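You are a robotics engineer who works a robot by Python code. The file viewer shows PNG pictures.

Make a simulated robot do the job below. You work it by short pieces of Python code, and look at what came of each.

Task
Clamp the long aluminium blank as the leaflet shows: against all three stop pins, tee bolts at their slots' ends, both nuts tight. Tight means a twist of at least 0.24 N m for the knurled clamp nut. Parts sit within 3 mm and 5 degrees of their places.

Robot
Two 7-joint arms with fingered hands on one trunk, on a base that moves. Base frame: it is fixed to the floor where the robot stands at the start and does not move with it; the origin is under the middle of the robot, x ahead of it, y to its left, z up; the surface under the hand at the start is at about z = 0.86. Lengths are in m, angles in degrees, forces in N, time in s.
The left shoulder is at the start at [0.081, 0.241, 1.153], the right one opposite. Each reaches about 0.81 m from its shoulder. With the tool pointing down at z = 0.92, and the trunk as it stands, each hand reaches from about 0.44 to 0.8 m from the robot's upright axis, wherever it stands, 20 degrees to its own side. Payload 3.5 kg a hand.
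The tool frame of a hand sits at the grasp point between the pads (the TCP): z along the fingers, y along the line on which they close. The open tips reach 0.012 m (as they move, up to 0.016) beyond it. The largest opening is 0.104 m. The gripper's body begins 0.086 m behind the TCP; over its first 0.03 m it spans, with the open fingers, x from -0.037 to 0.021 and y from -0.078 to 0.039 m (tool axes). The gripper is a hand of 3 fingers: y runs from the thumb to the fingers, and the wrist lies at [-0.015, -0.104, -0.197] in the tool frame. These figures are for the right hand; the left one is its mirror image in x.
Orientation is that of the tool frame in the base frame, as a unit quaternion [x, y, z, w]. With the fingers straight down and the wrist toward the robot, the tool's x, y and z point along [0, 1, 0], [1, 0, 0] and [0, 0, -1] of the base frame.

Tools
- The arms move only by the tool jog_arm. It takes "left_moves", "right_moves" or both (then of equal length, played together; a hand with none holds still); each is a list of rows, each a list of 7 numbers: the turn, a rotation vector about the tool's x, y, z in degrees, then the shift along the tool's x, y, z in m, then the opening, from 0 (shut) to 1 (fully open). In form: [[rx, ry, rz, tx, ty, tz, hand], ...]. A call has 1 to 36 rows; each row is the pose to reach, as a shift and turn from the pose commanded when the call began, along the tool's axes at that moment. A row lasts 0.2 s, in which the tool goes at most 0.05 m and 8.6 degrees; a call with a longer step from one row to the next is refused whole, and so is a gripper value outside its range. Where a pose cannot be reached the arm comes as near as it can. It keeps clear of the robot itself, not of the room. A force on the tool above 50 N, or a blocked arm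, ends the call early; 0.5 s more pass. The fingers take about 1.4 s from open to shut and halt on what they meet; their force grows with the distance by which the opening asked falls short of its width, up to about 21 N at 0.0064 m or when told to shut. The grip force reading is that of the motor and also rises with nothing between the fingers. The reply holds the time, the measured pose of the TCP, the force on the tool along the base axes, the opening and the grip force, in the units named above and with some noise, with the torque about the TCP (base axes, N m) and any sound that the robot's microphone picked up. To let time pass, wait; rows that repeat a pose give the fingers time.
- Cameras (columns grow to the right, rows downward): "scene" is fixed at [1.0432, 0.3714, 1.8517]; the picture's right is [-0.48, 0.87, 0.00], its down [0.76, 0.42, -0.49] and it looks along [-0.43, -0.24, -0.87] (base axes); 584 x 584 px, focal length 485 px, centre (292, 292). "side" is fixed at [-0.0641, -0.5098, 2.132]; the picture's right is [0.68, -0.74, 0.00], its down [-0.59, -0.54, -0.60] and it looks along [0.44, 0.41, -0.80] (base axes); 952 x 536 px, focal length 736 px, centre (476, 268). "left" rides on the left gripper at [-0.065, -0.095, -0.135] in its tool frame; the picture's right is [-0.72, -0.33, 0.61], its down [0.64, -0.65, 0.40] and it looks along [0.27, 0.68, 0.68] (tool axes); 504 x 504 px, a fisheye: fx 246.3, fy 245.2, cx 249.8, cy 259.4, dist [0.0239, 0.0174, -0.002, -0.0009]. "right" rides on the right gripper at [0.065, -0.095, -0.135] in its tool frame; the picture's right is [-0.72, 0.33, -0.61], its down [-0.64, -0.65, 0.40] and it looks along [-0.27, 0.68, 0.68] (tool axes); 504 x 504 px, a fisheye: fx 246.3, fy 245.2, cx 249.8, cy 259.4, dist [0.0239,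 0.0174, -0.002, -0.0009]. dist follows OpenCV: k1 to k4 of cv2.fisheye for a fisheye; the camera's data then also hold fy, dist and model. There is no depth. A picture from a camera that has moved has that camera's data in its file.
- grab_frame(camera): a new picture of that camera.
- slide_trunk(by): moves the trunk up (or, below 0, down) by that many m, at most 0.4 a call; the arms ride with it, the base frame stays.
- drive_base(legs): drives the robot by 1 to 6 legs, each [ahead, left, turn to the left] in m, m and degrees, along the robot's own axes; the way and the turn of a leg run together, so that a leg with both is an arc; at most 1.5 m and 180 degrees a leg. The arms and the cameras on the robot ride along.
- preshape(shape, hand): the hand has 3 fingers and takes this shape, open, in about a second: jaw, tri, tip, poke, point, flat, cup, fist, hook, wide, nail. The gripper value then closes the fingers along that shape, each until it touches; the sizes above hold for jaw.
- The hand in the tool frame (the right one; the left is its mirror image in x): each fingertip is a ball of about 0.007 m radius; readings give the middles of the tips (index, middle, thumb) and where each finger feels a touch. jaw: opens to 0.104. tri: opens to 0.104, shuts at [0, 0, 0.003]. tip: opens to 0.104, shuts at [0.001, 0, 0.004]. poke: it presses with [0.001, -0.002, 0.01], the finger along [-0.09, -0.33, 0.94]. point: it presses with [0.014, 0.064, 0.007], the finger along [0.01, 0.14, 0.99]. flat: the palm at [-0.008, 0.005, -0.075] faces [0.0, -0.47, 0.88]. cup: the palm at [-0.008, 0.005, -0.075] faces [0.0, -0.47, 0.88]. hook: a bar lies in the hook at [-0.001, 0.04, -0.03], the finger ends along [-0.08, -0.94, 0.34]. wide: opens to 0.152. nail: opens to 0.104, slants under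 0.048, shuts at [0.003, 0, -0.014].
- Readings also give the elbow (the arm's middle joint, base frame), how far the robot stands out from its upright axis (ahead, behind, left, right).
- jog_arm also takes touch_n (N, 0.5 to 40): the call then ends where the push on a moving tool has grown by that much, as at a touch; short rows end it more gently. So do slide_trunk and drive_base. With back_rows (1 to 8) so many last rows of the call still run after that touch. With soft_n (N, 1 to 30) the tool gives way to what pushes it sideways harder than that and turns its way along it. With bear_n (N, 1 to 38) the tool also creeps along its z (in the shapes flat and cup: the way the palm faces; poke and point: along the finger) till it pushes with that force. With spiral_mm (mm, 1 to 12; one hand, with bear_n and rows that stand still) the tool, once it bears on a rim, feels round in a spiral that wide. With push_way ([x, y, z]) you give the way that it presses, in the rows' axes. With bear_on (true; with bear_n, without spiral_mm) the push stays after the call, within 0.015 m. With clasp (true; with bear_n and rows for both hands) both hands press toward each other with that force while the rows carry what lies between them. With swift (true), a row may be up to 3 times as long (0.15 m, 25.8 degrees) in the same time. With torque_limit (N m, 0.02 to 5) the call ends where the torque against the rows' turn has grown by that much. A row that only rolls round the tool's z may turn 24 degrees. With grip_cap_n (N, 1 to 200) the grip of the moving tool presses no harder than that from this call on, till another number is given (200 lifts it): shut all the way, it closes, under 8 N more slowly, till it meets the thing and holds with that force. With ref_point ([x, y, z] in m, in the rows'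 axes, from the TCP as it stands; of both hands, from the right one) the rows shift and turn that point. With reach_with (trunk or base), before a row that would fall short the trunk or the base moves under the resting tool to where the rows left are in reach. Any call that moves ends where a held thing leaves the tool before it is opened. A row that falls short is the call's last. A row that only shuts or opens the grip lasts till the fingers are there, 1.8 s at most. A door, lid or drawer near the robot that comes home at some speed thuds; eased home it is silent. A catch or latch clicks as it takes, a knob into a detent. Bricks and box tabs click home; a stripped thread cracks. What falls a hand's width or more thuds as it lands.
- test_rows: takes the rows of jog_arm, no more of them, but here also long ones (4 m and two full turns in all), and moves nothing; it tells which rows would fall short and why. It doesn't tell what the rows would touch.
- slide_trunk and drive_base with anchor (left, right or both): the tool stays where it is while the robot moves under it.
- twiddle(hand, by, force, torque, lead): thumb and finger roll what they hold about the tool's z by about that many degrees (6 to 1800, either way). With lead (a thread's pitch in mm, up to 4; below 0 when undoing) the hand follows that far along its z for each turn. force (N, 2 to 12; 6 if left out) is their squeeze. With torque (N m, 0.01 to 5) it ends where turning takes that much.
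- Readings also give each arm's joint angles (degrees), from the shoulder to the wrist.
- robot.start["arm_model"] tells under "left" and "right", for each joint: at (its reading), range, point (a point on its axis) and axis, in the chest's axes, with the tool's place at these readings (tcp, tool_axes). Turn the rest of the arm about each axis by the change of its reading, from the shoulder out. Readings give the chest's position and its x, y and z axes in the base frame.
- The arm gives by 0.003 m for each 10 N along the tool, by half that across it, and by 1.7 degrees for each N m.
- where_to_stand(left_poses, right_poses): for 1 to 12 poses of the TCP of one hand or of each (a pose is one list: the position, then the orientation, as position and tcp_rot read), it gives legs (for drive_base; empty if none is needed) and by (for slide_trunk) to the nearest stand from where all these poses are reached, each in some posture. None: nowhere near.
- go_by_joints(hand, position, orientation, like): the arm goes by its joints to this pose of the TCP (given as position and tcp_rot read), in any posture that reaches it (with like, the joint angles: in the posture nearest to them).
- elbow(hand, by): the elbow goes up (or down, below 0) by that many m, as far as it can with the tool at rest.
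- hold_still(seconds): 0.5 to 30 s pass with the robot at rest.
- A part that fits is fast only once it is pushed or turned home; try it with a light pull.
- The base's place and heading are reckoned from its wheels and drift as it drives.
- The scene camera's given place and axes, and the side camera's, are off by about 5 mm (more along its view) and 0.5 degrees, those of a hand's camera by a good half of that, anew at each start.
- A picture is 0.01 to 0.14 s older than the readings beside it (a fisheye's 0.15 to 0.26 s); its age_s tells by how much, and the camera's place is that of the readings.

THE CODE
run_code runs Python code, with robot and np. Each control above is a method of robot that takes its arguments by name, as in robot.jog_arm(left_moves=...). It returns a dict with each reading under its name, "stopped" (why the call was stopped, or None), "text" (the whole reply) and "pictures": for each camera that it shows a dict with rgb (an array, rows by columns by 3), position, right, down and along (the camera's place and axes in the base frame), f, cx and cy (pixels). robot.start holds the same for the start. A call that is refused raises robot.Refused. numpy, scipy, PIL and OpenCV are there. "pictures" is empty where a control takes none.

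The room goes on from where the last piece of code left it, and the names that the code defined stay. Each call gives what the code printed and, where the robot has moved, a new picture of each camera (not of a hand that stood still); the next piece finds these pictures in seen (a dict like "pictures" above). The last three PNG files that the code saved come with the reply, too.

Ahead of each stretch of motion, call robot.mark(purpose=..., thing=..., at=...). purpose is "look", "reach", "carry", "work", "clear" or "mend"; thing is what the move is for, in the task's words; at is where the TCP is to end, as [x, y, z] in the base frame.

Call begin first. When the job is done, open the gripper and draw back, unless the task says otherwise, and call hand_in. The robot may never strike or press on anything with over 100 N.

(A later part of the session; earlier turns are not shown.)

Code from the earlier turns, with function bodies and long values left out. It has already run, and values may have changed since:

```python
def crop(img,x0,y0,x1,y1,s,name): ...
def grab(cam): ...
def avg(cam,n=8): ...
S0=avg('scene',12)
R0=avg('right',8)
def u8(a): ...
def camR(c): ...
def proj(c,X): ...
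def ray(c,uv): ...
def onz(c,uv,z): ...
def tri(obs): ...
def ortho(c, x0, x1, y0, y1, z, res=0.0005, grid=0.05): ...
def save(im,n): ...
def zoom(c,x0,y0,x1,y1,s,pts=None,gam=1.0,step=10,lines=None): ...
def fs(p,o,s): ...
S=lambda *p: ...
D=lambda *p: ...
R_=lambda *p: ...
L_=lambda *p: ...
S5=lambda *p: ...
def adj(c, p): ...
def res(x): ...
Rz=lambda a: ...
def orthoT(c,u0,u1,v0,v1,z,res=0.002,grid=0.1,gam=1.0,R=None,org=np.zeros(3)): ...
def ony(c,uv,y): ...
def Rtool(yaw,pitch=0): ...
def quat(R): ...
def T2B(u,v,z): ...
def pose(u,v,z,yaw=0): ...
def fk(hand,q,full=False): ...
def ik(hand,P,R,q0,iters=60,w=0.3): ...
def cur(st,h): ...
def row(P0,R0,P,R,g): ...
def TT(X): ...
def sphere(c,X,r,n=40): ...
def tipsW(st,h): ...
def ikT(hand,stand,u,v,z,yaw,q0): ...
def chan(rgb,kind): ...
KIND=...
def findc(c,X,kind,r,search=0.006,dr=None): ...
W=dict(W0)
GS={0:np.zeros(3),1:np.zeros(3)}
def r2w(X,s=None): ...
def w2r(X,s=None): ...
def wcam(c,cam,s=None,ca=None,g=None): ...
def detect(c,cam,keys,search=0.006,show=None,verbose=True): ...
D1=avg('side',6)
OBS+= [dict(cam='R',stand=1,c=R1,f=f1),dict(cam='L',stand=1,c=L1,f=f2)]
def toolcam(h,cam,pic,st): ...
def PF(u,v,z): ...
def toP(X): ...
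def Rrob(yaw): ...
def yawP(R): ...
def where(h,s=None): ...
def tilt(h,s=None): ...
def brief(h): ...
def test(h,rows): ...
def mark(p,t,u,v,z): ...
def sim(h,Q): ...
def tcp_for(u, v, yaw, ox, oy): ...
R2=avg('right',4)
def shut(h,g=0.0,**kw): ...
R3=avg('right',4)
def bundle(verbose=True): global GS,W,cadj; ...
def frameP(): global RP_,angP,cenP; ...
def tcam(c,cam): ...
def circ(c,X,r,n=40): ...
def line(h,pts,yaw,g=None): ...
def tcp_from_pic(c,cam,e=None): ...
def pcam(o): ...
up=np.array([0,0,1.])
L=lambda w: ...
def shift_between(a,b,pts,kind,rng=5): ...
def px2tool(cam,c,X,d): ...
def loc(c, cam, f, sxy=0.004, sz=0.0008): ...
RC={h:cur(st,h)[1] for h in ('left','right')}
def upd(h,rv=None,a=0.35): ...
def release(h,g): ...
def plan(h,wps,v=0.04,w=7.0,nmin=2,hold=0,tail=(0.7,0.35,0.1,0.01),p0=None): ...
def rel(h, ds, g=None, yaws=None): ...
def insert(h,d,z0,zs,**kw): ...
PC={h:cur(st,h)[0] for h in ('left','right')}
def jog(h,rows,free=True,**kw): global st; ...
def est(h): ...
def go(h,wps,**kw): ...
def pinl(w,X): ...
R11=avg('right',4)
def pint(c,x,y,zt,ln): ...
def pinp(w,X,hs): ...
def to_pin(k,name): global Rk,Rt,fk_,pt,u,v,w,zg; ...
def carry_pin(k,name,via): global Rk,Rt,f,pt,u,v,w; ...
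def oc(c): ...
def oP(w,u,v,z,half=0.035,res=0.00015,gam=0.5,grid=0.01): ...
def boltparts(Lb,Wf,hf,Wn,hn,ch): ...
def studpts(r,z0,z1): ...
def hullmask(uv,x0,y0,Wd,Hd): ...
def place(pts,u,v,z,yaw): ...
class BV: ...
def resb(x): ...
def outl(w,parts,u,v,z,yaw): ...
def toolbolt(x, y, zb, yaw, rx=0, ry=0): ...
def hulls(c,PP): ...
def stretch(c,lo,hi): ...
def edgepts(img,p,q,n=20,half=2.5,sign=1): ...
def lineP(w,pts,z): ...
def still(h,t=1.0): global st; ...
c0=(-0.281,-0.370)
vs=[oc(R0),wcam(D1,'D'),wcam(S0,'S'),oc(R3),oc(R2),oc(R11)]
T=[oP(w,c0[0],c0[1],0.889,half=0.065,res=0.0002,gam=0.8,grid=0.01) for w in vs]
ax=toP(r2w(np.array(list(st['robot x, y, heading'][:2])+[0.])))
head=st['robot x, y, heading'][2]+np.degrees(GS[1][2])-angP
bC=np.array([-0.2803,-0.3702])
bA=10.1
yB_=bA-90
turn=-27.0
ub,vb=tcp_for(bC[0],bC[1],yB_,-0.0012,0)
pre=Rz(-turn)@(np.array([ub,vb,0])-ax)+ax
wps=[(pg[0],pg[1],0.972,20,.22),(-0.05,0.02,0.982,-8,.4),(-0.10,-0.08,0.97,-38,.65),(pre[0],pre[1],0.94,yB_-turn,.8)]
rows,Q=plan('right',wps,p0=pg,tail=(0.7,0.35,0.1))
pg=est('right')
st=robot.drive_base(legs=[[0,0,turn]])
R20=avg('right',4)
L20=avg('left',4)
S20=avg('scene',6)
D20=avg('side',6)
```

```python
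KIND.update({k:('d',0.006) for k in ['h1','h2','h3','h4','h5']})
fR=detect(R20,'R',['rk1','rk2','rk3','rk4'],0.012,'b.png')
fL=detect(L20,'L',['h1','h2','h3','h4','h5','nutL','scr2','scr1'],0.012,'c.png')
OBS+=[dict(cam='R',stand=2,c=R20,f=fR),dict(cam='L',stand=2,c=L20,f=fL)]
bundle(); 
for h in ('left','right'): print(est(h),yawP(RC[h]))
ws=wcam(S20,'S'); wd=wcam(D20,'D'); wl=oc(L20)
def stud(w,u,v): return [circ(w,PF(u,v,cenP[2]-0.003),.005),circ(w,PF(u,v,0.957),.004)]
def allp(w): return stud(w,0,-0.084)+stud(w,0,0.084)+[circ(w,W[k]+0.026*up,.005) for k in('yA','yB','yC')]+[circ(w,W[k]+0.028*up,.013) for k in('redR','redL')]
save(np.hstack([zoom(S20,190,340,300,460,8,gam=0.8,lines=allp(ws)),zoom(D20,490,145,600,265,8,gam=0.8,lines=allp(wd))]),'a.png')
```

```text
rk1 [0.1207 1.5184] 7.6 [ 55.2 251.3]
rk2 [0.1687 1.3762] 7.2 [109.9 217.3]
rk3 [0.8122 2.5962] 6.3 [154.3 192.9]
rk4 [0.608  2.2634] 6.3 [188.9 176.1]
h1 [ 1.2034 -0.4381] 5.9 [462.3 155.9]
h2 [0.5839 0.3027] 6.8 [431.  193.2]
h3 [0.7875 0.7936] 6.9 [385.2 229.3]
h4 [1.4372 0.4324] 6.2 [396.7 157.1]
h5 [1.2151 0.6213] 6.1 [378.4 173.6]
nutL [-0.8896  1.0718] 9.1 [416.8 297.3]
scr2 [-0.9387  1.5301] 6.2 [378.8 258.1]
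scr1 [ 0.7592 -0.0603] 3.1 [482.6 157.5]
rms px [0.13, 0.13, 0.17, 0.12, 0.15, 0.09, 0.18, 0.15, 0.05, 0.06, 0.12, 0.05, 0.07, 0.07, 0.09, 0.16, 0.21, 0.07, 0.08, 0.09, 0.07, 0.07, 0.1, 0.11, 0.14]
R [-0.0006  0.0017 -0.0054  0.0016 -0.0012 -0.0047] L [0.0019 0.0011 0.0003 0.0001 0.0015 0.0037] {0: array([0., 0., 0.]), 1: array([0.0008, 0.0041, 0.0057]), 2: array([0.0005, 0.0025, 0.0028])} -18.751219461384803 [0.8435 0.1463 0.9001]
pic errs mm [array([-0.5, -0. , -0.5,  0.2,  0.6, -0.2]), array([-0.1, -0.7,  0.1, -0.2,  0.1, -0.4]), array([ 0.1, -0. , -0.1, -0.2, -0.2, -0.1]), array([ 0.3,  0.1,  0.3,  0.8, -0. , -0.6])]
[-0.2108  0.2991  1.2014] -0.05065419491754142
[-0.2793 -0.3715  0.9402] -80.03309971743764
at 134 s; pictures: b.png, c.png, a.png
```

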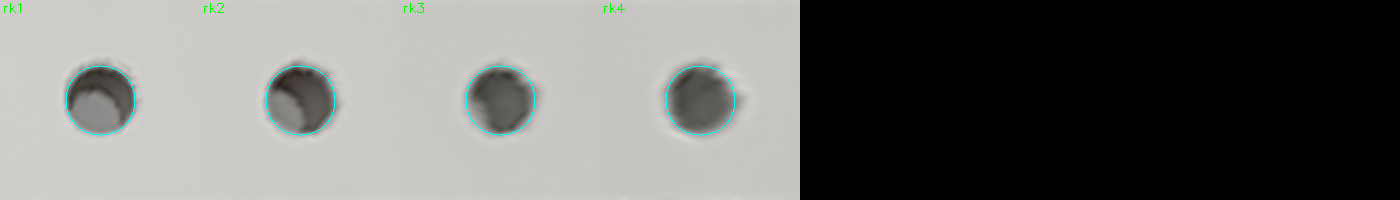

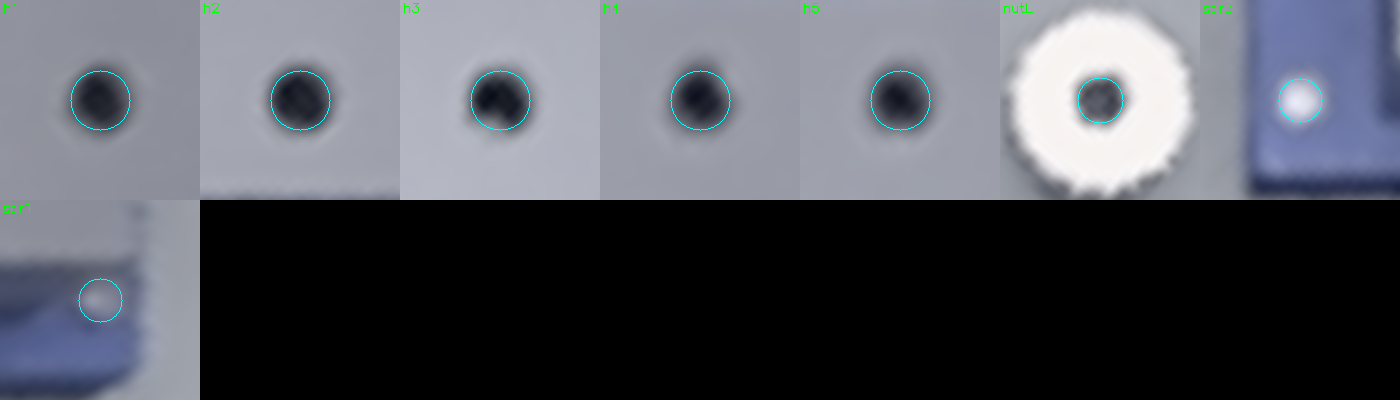

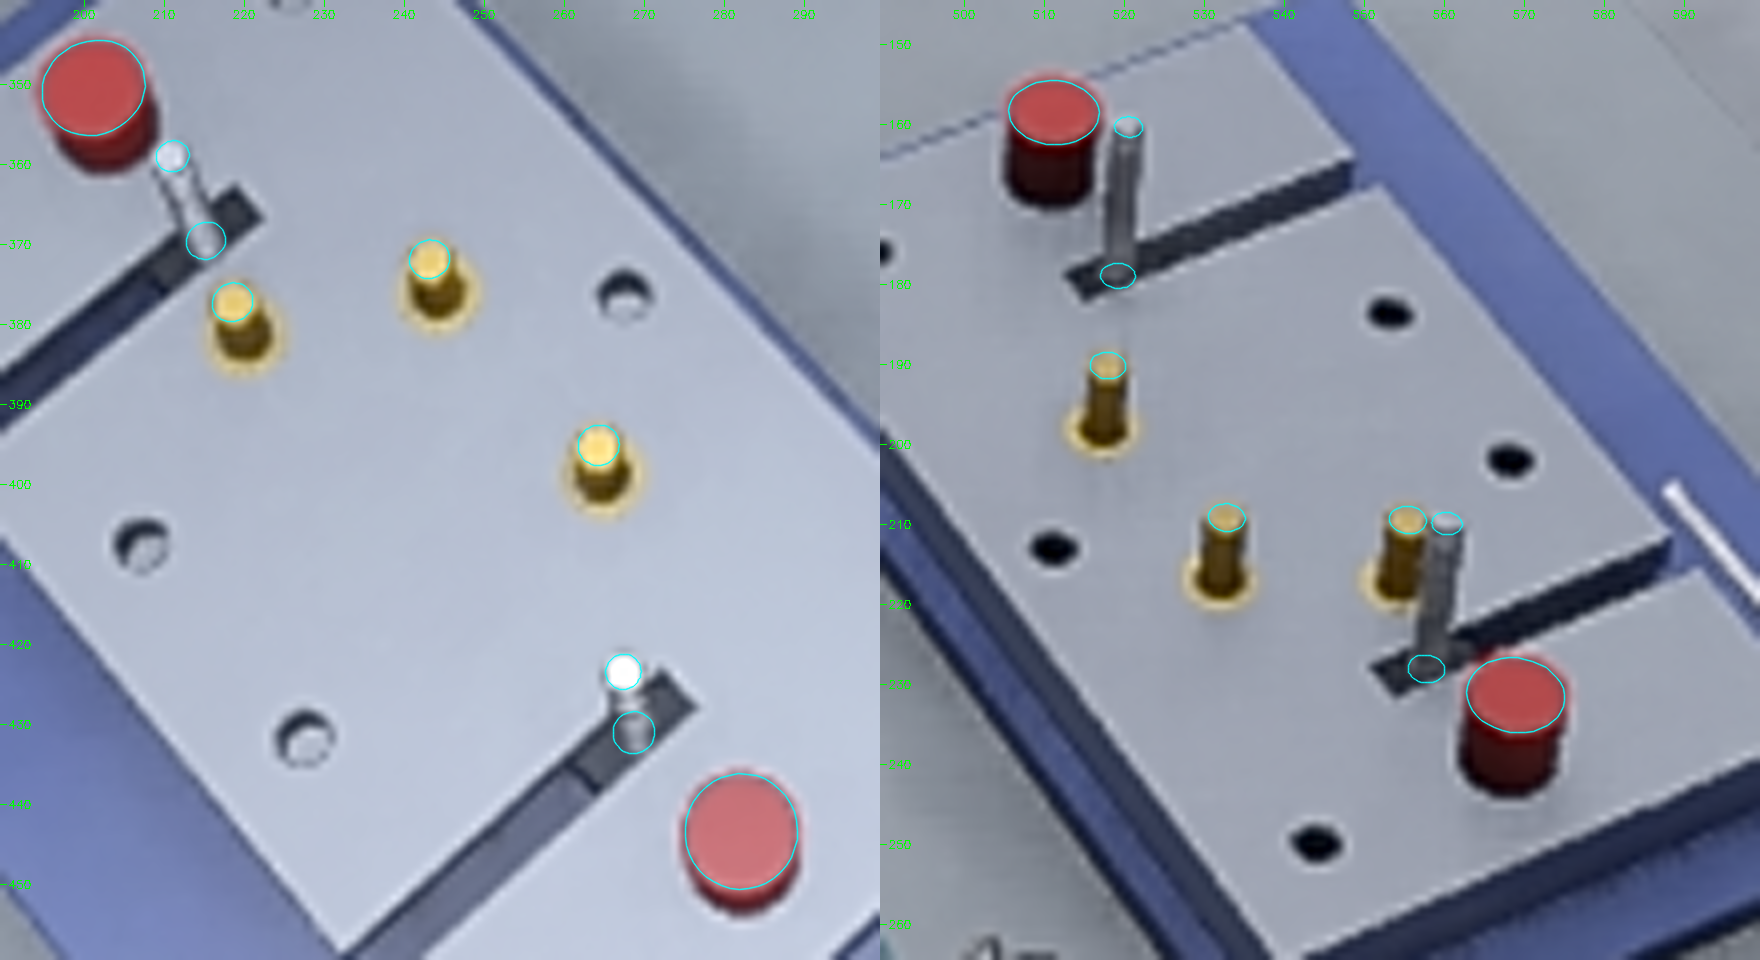

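```python
w=oc(R20)
save(oP(w,bC[0],bC[1],0.8893,half=0.065,res=0.0002,gam=0.8,grid=0.01),'b.png')
go('right',[(ub,vb,0.915,yB_,.76),(ub,vb,0.8785,yB_,.72)],v=0.025,tail=(0.7,0.35,0.1),shut=0.0,grip_cap_n=200)
print(ub,vb,st['right_fingertips'])
R21=avg('right',4)
f=detect(R21,'R',['rk1','rk2','rk3','rk4'],0.003); OBS.append(dict(cam='R',stand=2,c=R21,f=f))
pt,Rt,w=loc(R21,'R',f); print(pt)
def box(u,v,yaw,z0,z1,Lb=0.100,Wb=0.058):
    c=np.array([(Lb/2,Wb/2),(Lb/2,-Wb/2),(-Lb/2,-Wb/2),(-Lb/2,Wb/2),(Lb/2,Wb/2)])
    return [place(np.c_[c,np.zeros(5)],u,v,z,yaw) for z in (z0,z1)]
save(zoom(R21,130,200,330,400,5,gam=0.7,lines=[proj(w,np.concatenate([np.linspace(p[i],p[i+1],8) for i in range(4)])) for p in box(bC[0],bC[1],bA,0.8615,0.8895)]),'a.png')
```

```text
6 rows: every row is in reach
t 137.3 right at [-279.5 -370.   878.6] yaw -80.0 tilt [ 0.25 -0.05] F [ 0.5  2.4 -0.8] M [0.02, 0.01, 0.0] w 0.0526 gf 21.1 stop None q [107.4, 73.1, -114.9, 129.5, 55.2, -102.6, 137.9] elb [-0.484 -0.48   1.152]
   > right_touch: [[0.0065, 0.0296, 0.0042], [-0.0113, 0.03, 0.0037], [-0.0007, -0.0276, 0.0034]]
   > right joints allow a turn about the tool's z of: [40.0, -290.0]
   est [-279.2 -370.   878.5] -79.9
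-0.2791185961840307 -0.3699895599286896 [[0.0062, 0.0341, 0.0036], [-0.0106, 0.035, 0.0042], [-0.0011, -0.0333, 0.0031]]
rk1 [-1.6366 -2.0301] 8.0 [ 57.7 205.8]
rk2 [-1.7947 -2.0308] 7.6 [129.1 172.2]
rk3 [-1.8753 -1.6358] 6.7 [180.6 152.9]
rk4 [-2.0488 -1.7471] 5.6 [216.7 141.5]
loc shift mm [1.6 2.1 0.1] res 0.13
[-0.2789 -0.3686  0.8785]
at 137 s; pictures: scene, right, side, b.png, a.png
```

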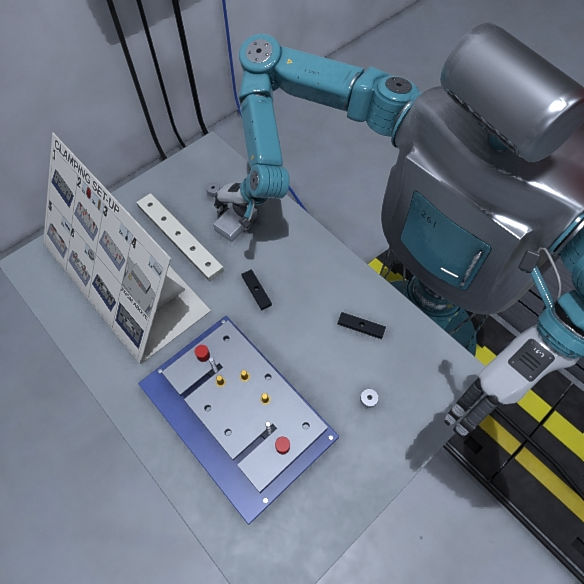

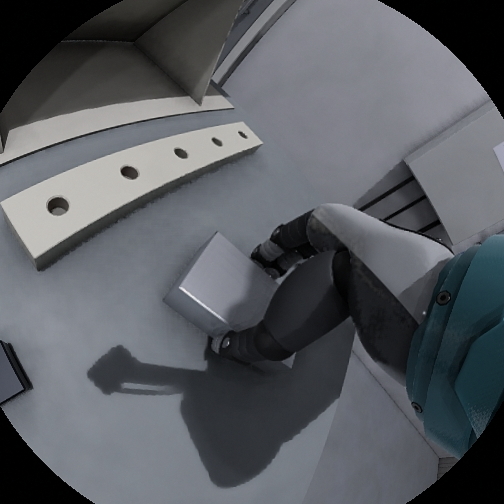

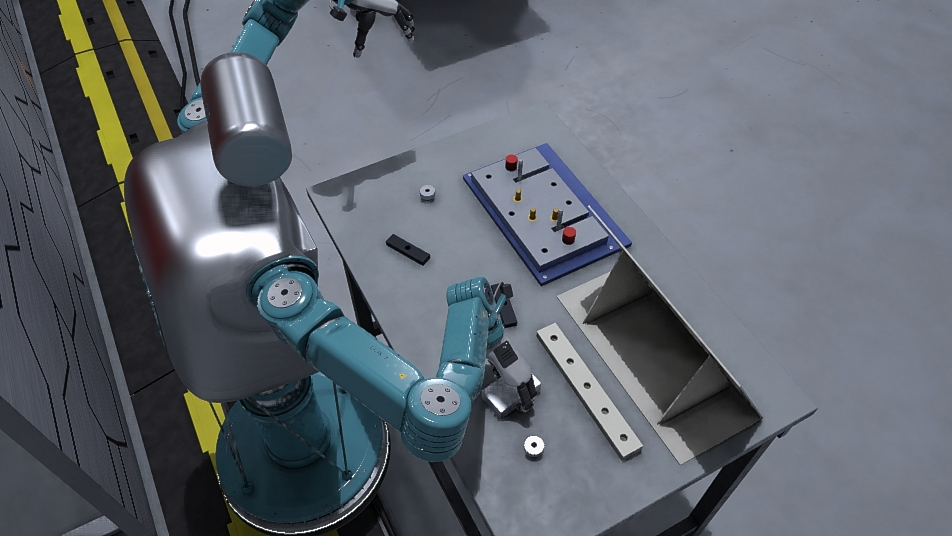

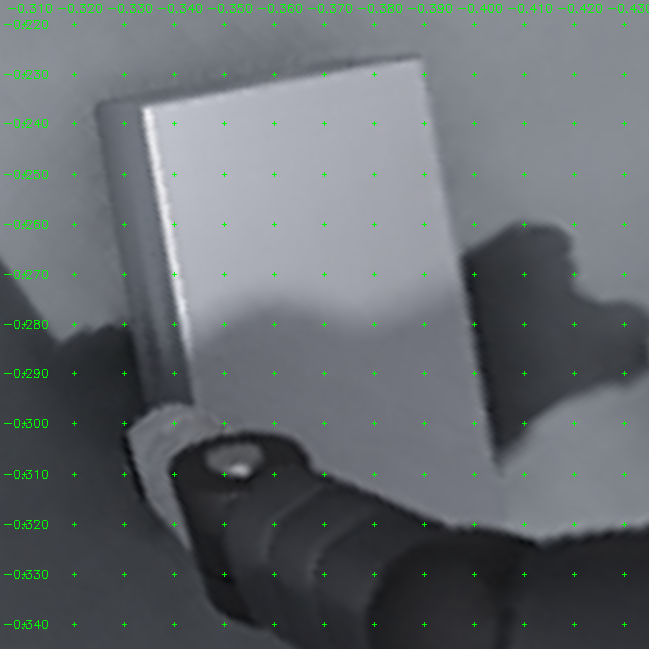

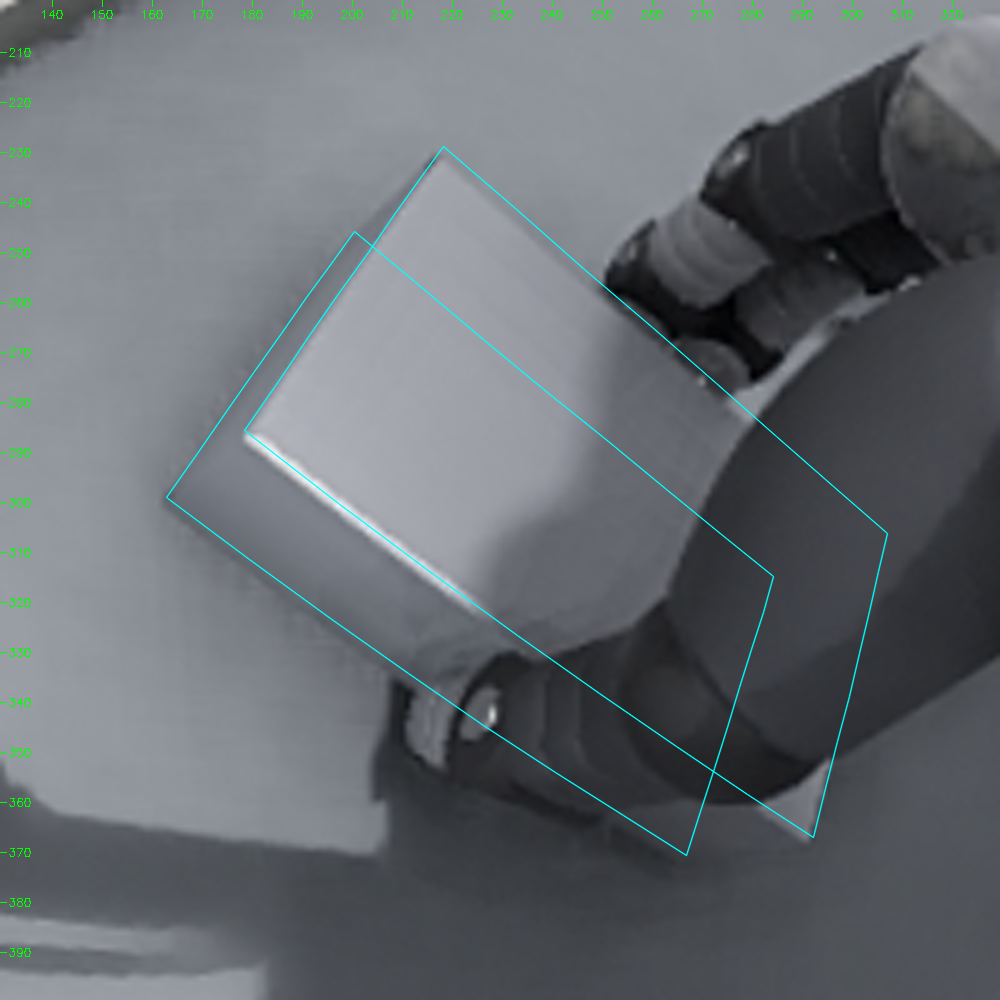

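```python
ub2,vb2=tcp_for(0.005,0.005,0,-0.001,0.001)
mark('carry','long aluminium blank',0,0.001,0.917)
pg=est('right')
wps=[(pg[0],pg[1],0.895,yB_,0),(-0.235,-0.28,0.935,-60,0),(-0.165,-0.14,0.957,-32,0),(-0.08,-0.025,0.964,-9,0),(-0.005,vb2,0.958,0,0),(ub2,vb2,0.948,0,0),(ub2,vb2,0.928,0,0)]
rows,Q=plan('right',wps,p0=pg,v=0.033,w=6,hold=2,tail=(0.7,0.45,0.25,0.1,0.01)); print(Q); assert test('right',rows)
jog('right',rows); print(st['right_fingertips'])
R22=avg('right',6); S22=avg('scene',4)
f=detect(R22,'R',['h3','h5','h2','scr2','yC'],0.003,'b.png')
```

```text
[[ -0.2792  -0.37     0.8933 -79.9105   0.    ]
 [ -0.2717  -0.3545   0.913  -76.3383   0.    ]
 [ -0.2585  -0.3277   0.9232 -70.3708   0.    ]
 [ -0.2451  -0.3005   0.9302 -64.403    0.    ]
 [ -0.2313  -0.2725   0.9368 -58.4358   0.    ]
 [ -0.2175  -0.2435   0.9429 -52.4852   0.    ]
 [ -0.2038  -0.2141   0.948  -46.6317   0.    ]
 [ -0.1895  -0.1849   0.9522 -40.8682   0.    ]
 [ -0.1743  -0.156    0.9555 -35.182    0.    ]
 [ -0.1577  -0.1278   0.958  -29.5908   0.    ]
 [ -0.1411  -0.0995   0.9602 -24.1929   0.    ]
 [ -0.1235  -0.0719   0.9621 -18.9289   0.    ]
 [ -0.1035  -0.046    0.9634 -13.7687   0.    ]
 [ -0.079   -0.0243   0.964   -8.8209   0.    ]
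 [ -0.0505  -0.0081   0.9632  -4.2776   0.    ]
 [ -0.02     0.0037   0.9605  -0.7089   0.    ]
 [  0.0011   0.006    0.9538   0.       0.    ]
 [  0.004    0.006    0.9398   0.       0.    ]
 [  0.004    0.006    0.9316   0.       0.    ]
 [  0.004    0.006    0.9283   0.       0.    ]
 [  0.004    0.006    0.928    0.       0.    ]]
23 rows: every row is in reach
t 142.1 right at [  2.6   3.9 928.2] yaw 0.1 tilt [-0.03  0.16] F [-1.2  0.3 -3.8] M [0.04, -0.01, 0.02] w 0.0499 gf 21.3 stop None q [102.6, 7.7, -100.9, 60.5, 65.0, -61.6, 62.5] elb [-0.293 -0.211  1.162]
   > left_mean force: [0.24, -0.16, -0.05]
   > right_mean force: [0.23, -0.18, -4.48]
   > right_touch: [[0.006, 0.0302, 0.0036], [-0.0103, 0.03, 0.0038], [-0.0007, -0.0287, 0.0031]]
   > right joints allow a turn about the tool's z of: [40.0, -60.0]
   est [  3.2   4.8 928.1] 0.0
[[0.0062, 0.0341, 0.0036], [-0.0113, 0.0344, 0.0036], [-0.0011, -0.0333, 0.0031]]
h3 [ 0.6747 -2.7802] 5.2 [ 51.2 274.8]
h5 [0.2942 1.6297] 0.1 [224.1 245.7]
h2 [-1.2232 -2.6294] 3.4 [191.5 399.1]
scr2 [-2.317  -1.8905] 1.5 [-15.7 271.4]
yC [-0.2709 -3.5744] 4.3 [178.6 334.1]
at 142 s; pictures: scene, right, side, b.png
```

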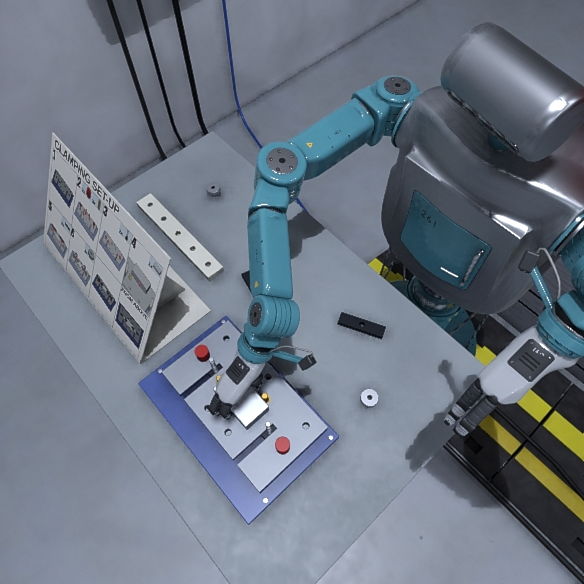

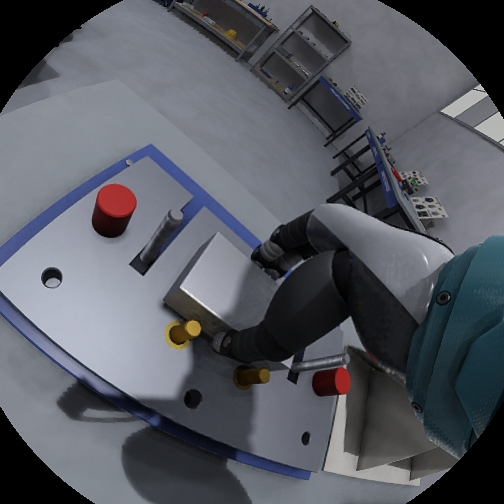

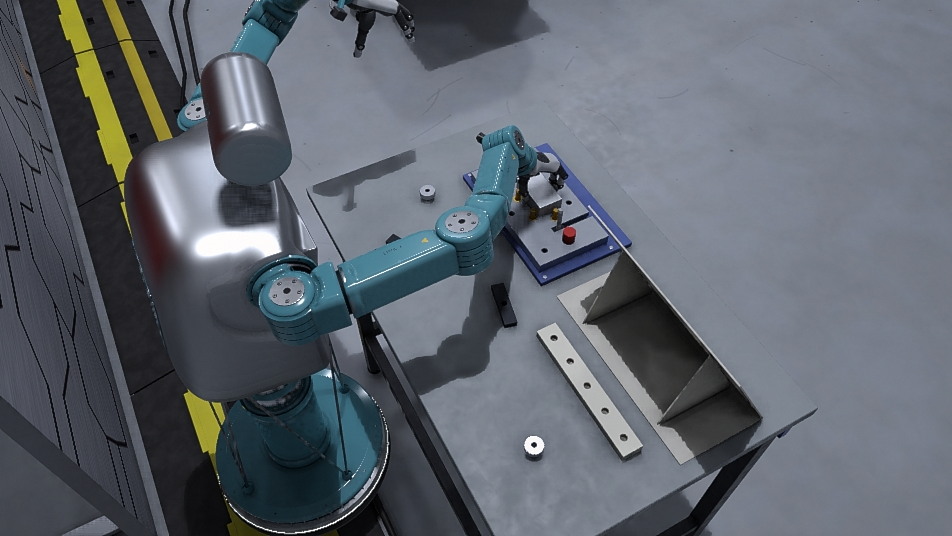

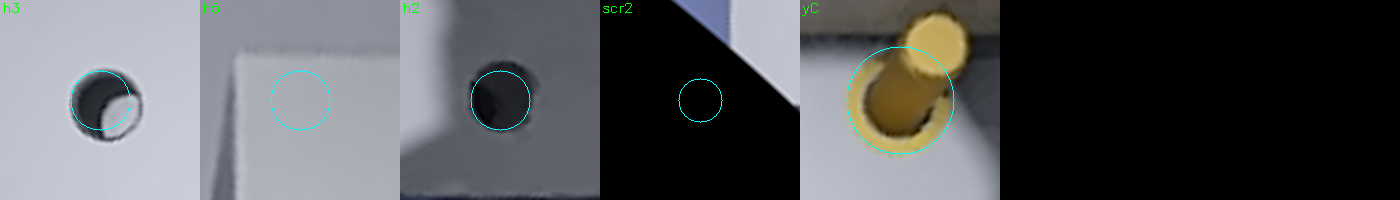

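```python
KIND.update({k:('d',0.0072) for k in ['h1','h2','h3','h4','h5']})
f=detect(R22,'R',['h3','h2','h1','yC'],0.005)
for o in OBS:
    if o['c'] is R20 or o['c'] is L20: o['sig']=0.003
OBS.append(dict(cam='R',stand=2,c=R22,f=f)); bundle()
pt,Rt,w=loc(R22,'R',f); print(pt,est('right'))
I=R22['rgb'].mean(-1); zt=pt[2]+0.011
print('end',lineP(w,edgepts(I,(182,282),(215,235),sign=0),zt),'far',lineP(w,edgepts(I,(222,234.5),(244,253.5),sign=0),zt),'near bottom',lineP(w,edgepts(I,(168,302.5),(182,313),sign=0),zt-0.028))
save(oP(w,0.0,0.01,zt,half=0.075,res=0.00015,gam=0.8,grid=0.01),'a.png')
```

```text
h3 [-0.5847 -4.2081] 8.3 [ 51.4 277.6]
h2 [-0.3835 -3.0847] 4.3 [192.6 398.4]
h1 [-1.2072 -2.6768] 4.6 [305.6 437.9]
yC [-0.2709 -3.5744] 4.3 [178.6 334.1]
rms px [0.13, 0.12, 0.17, 0.12, 0.14, 0.1, 0.18, 0.15, 0.07, 0.08, 0.11, 0.05, 0.06, 0.07, 0.09, 0.12, 0.24, 0.08, 0.09, 0.07, 0.09, 0.05, 0.12, 0.09, 0.13, 0.05, 0.2]
R [-0.0007  0.0016 -0.0051  0.002  -0.0011 -0.0047] L [ 0.0017  0.0013  0.0004 -0.001   0.0008  0.0037] {0: array([0., 0., 0.]), 1: array([0.0007, 0.004 , 0.0055]), 2: array([0.0022, 0.0049, 0.0046])} -18.766969466582324 [0.8436 0.146  0.8998]
pic errs mm [array([ 2.4, -0.4,  1.6,  0.2, -0.2, -0.2]), array([ 3.4, -0.8,  0.9, -0.3, -0.3, -0.5]), array([ 0.2, -0.4,  0. , -0.6, -0.2, -0.1]), array([ 0. , -0.4, -0.7, -0.1,  0.3,  0. ])]
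loc shift mm [-0.2  0.5  0.7] res 0.31
[0.0032 0.0085 0.9275] [0.0036 0.0081 0.9281]
end (array([  0.91,  56.4 , 938.45]), 0.39, 0.06) far (array([ 30.58,  41.59, 938.45]), -90.35, 0.1) near bottom (array([-26.07,  46.46, 910.45]), -89.59, 0.07)
at 142 s; pictures: a.png
```

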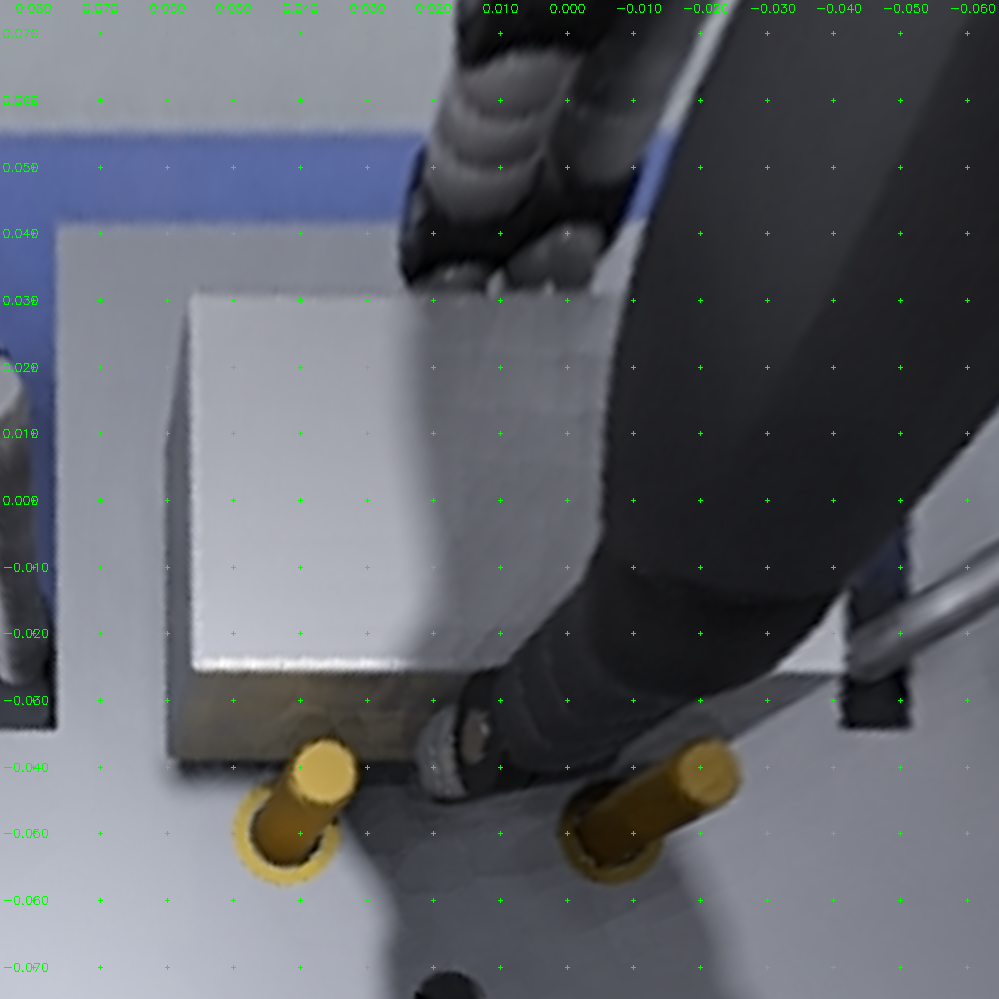

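```python
dz=[-0.003,-0.0058,-0.0078,-0.009,-0.010,-0.011,-0.012,-0.013,-0.014,-0.015]
fr=[0.35,0.75]+[1]*8
jog('right',rel('right',[(-0.0015*a,-0.004*a,z) for a,z in zip(fr,dz)]),touch_n=3)
mark('work','long aluminium blank',0,0.001,0.917)
jog('right',rel('right',[(-0.0005*min(1,d/2),-d*1e-3,0) for d in [1,2,2.8,3.6,4.3,5,5.7,6.4]]),touch_n=4.5)
Rk=avg('right',6); f=detect(Rk,'R',['h3','h2','h1','yC'],0.003); pt,Rt,w=loc(Rk,'R',f); print(pt)
save(oP(w,0.0,0.01,cenP[2]+0.028,half=0.075,res=0.00015,gam=0.8,grid=0.01),'a.png')
```

```text
t 144.1 right at [  3.6   5.3 919.6] yaw 0.2 tilt [-0.09  0.07] F [ 0.5 -0.8 -3.5] M [-0.01, -0.01, 0.03] w 0.0499 gf 21.5 stop stopped in row 7 (right hand): the force on the tool changed by as much as was asked; the commanded pose now lies on the row's line, as far along as the tool got q [101.8, 8.3, -101.1, 61.1, 64.1, -61.0, 63.1] elb [-0.294 -0.209  1.155]
   > right_touch: [[0.0062, 0.0306, 0.004], [-0.0107, 0.0302, 0.0043], [-0.0006, -0.0283, 0.003]]
   > right joints allow a turn about the tool's z of: [40.0, -60.0]
   > stopped in row 7 (right hand): the force on the tool changed by as much as was asked; the commanded pose now lies on the row's line, as far along as the tool got
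   est [  2.6   4.5 919.6] 0.2
t 145.9 right at [  3.7   2.7 919.2] yaw 0.2 tilt [-0.03  0.16] F [-0.3  2.5 -3.7] M [-0.01, -0.03, 0.02] w 0.0499 gf 21.2 stop None q [101.8, 9.3, -101.0, 62.2, 63.9, -61.0, 63.2] elb [-0.292 -0.215  1.155]
   > right_touch: [[0.0063, 0.0298, 0.0046], [-0.0112, 0.0301, 0.0034], [-0.0003, -0.0281, 0.0027]]
   > right joints allow a turn about the tool's z of: [40.0, -60.0]
   est [  2.6  -0.5 919.5] 0.2
h3 [ 2.0407 -0.261 ] 8.0 [ 43.9 262.5]
h2 [ 2.1053 -0.6086] 5.3 [189.7 391.7]
h1 [ 1.7103 -0.6891] 4.6 [308.2 434.9]
yC [ 2.3735 -0.4652] 4.3 [175.3 323.6]
loc shift mm [-2.   0.4 -0.4] res 0.29
[0.0015 0.0006 0.9188]
at 146 s; pictures: scene, right, side, a.png
```

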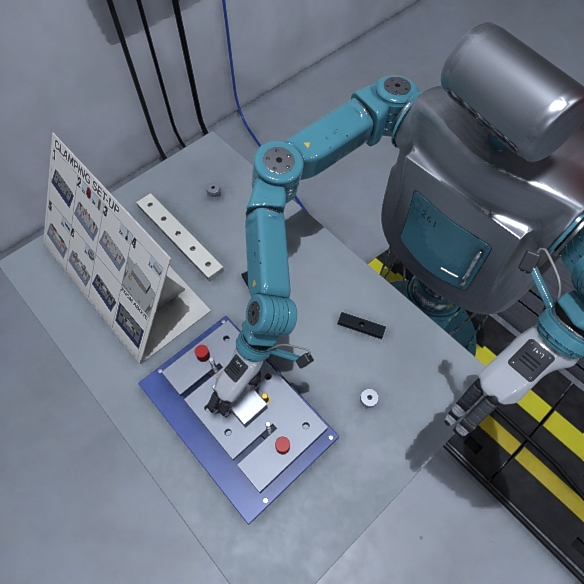

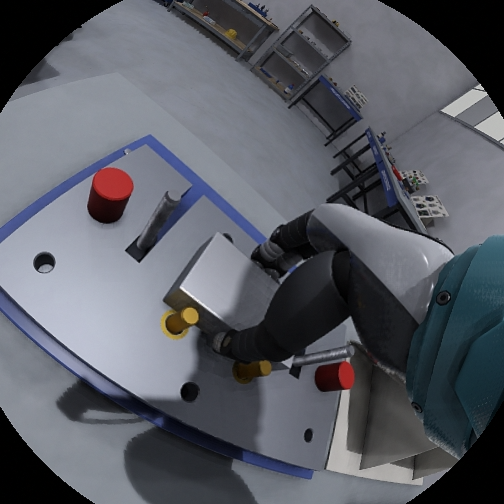

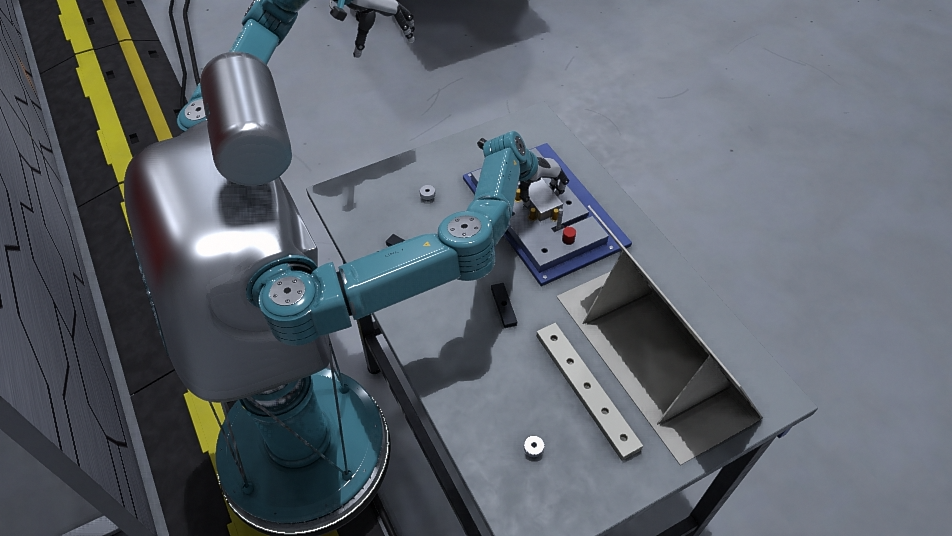

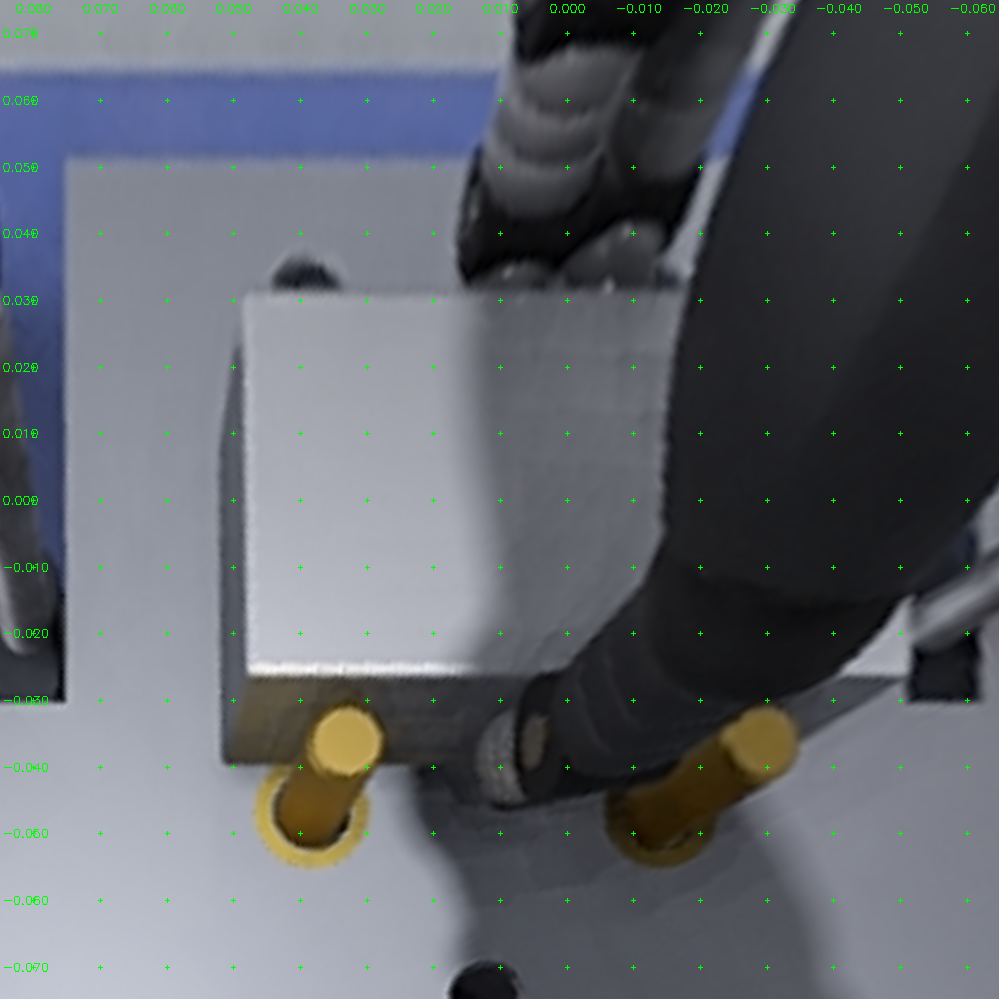

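```python
ds=[(-d*1e-3,-0.0002,-0.0012*min(1,d/1.2)) for d in [0.6,1.2,1.8,2.3,2.8,3.2,3.6,4.0,4.4,4.8,5.2]]
jog('right',rel('right',ds),touch_n=7)
still('right',0.5)
Rk=avg('right',6); f=detect(Rk,'R',['h3','h2','h1','yC'],0.003); pt,Rt,w=loc(Rk,'R',f); print(pt)
Sk=avg('scene',8); Dk=avg('side',8)
save(np.hstack([oP(w,0.0,0.01,cenP[2]+0.028,half=0.075,res=0.00015,gam=0.8,grid=0.01),oP(w,0.0,0.01,cenP[2],half=0.075,res=0.00015,gam=0.8,grid=0.01)]),'a.png')
```

```text
t 148.9 right at [  0.2   2.1 917.8] yaw 0.4 tilt [0.32 0.05] F [ 2.3  2.7 -4.1] M [-0.01, -0.04, 0.01] w 0.0496 gf 21.0 stop stopped in row 11 (right hand): the force on the tool changed by as much as was asked; the commanded pose now lies on the row's line, as far along as the tool got q [101.8, 10.1, -101.0, 64.1, 62.9, -61.1, 64.3] elb [-0.293 -0.222  1.156]
   > right_touch: [[0.0059, 0.03, 0.0054], [-0.0109, 0.0302, 0.0045], [-0.0006, -0.0288, 0.0031]]
   > right joints allow a turn about the tool's z of: [50.0, -70.0]
   > stopped in row 11 (right hand): the force on the tool changed by as much as was asked; the commanded pose now lies on the row's line, as far along as the tool got
   est [ -1.8   0.1 917.8] 0.3
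t 149.4 right at [  0.3   1.9 917.6] yaw 0.5 tilt [0.2  0.28] F [ 0.4  5.2 -2.3] M [0.05, 0.02, 0.0] w 0.0496 gf 21.1 stop None q [101.8, 10.2, -100.9, 64.1, 62.9, -61.0, 64.2] elb [-0.293 -0.223  1.154]
   > left_mean force: [0.01, -0.29, -0.07]
   > right_mean force: [3.43, 2.79, -3.03]
   > right_touch: [[0.0058, 0.0307, 0.0042], [-0.011, 0.031, 0.0047], [0.0, -0.0278, 0.0027]]
mean F plate [ 2.35  3.75 -3.03] M plate [0.041 0.035 0.   ]
h3 [2.2763 0.1352] 7.9 [ 46.5 257.7]
h2 [ 2.0899 -0.7193] 5.6 [190.5 387.7]
h1 [ 1.7305 -1.8433] 4.5 [309.  432.9]
yC [ 2.6584 -0.5274] 3.9 [176.6 319.7]
loc shift mm [-1.9  0.2 -1.1] res 0.35
[-0.0012 -0.0001  0.9184]
at 149 s; pictures: scene, side, a.png
```

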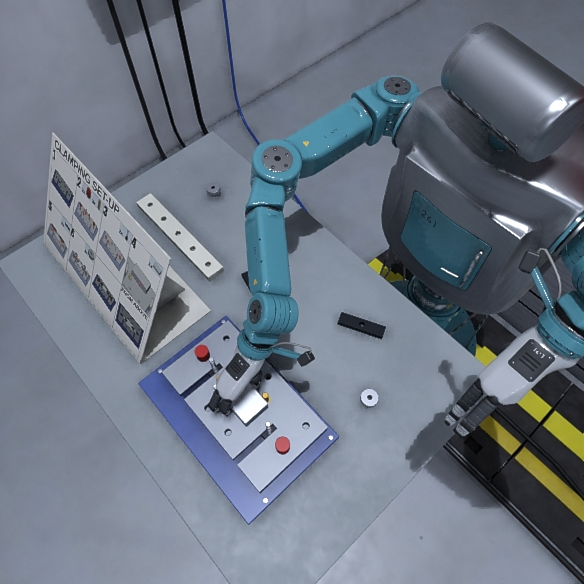

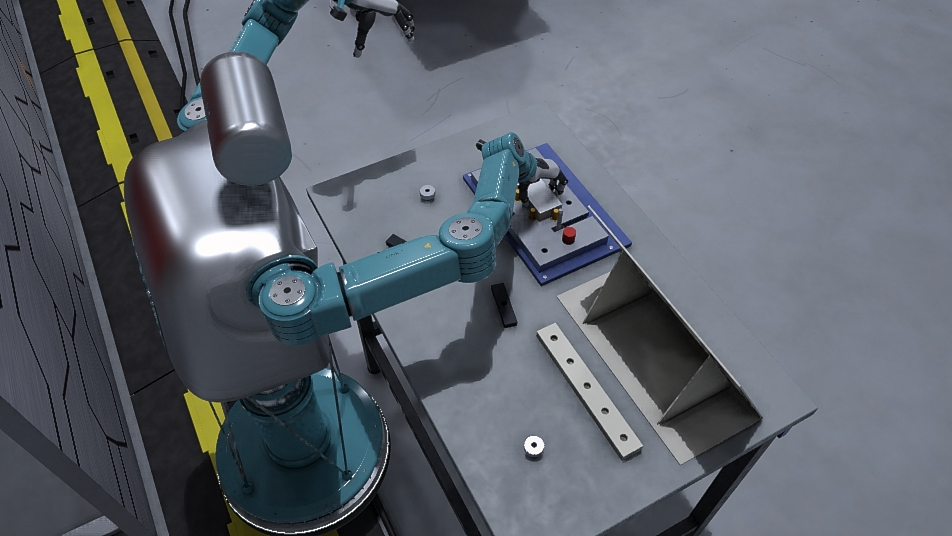

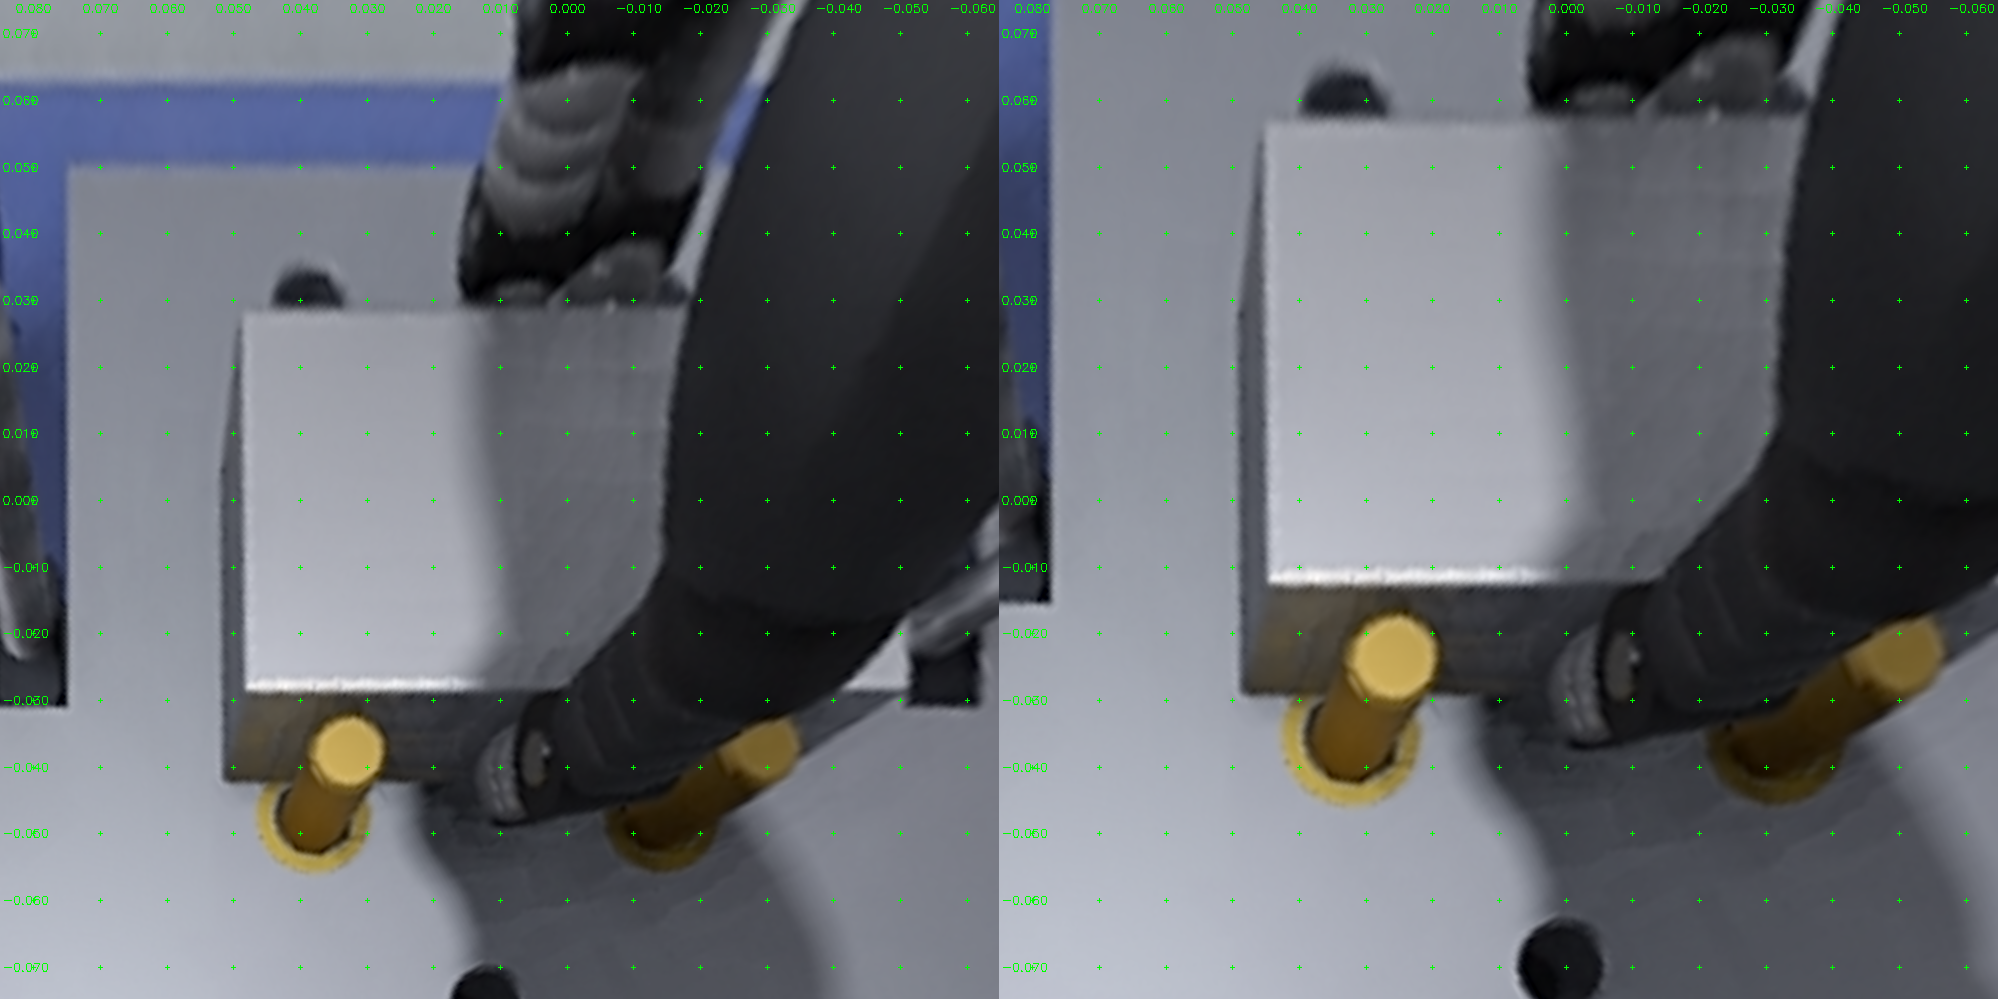

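```python
s=(-0.0007,0,-0.0014)
jog('right',rel('right',[(s[0]/2,0,s[2]/2),s,s,s]))
mark('clear','long aluminium blank',0,0.001,0.95)
release('right',0.72)
Rk=avg('right',8); f=detect(Rk,'R',['h3','h2','h1','yC'],0.004); pt,Rt,w=loc(Rk,'R',f); print(pt)
OBS.append(dict(cam='R',stand=2,c=Rk,f=f)); R23=Rk
save(np.hstack([oP(w,0.0,0.01,cenP[2]+0.028,half=0.075,res=0.00015,gam=0.8,grid=0.01),oP(w,0.0,0.01,cenP[2],half=0.075,res=0.00015,gam=0.8,grid=0.01)]),'a.png')
```

```text
t 150.3 right at [  0.2   2.  917.4] yaw 0.5 tilt [0.45 0.24] F [ 3.4  3.3 -1.2] M [0.03, 0.01, 0.01] w 0.0496 gf 21.1 stop None q [101.7, 10.2, -100.9, 64.3, 62.8, -61.0, 64.4] elb [-0.293 -0.223  1.154]
   > left_mean force: [0.17, -0.47, -0.01]
   > right_mean force: [4.63, 2.62, -0.95]
   > right_touch: [[0.0061, 0.0296, 0.0046], [-0.0113, 0.0306, 0.0043], [-0.0002, -0.0276, 0.0035]]
   > right joints allow a turn about the tool's z of: [50.0, -70.0]
   est [ -1.7   0.7 916.7] 0.4
t 152.0 right at [ -0.1   1.4 917.9] yaw 0.5 tilt [0.39 0.15] F [-0.7 -0.7 -0.2] M [-0.02, -0.02, -0.03] w 0.0788 gf 0.0 stop None q [101.7, 10.2, -100.9, 64.2, 62.7, -61.1, 64.3] elb [-0.293 -0.223  1.154]
   > left_mean force: [-0.02, -0.05, -0.34]
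   > right_mean force: [0.95, 0.65, -1.19]
   > right joints allow a turn about the tool's z of: [50.0, -70.0]
   est [ -1.2   0.9 917.1] 0.4
h3 [ 1.6174 -1.1955] 7.8 [ 46.3 256.8]
h2 [ 1.6333 -1.2428] 5.6 [190.  386.8]
h1 [ 1.3183 -1.5603] 4.6 [308.5 432.2]
yC [ 1.981  -1.1783] 4.0 [176.1 318.7]
loc shift mm [-1.6  1.1 -0.2] res 0.37
[-0.0016 -0.0007  0.9187]
at 152 s; pictures: scene, right, side, a.png
```

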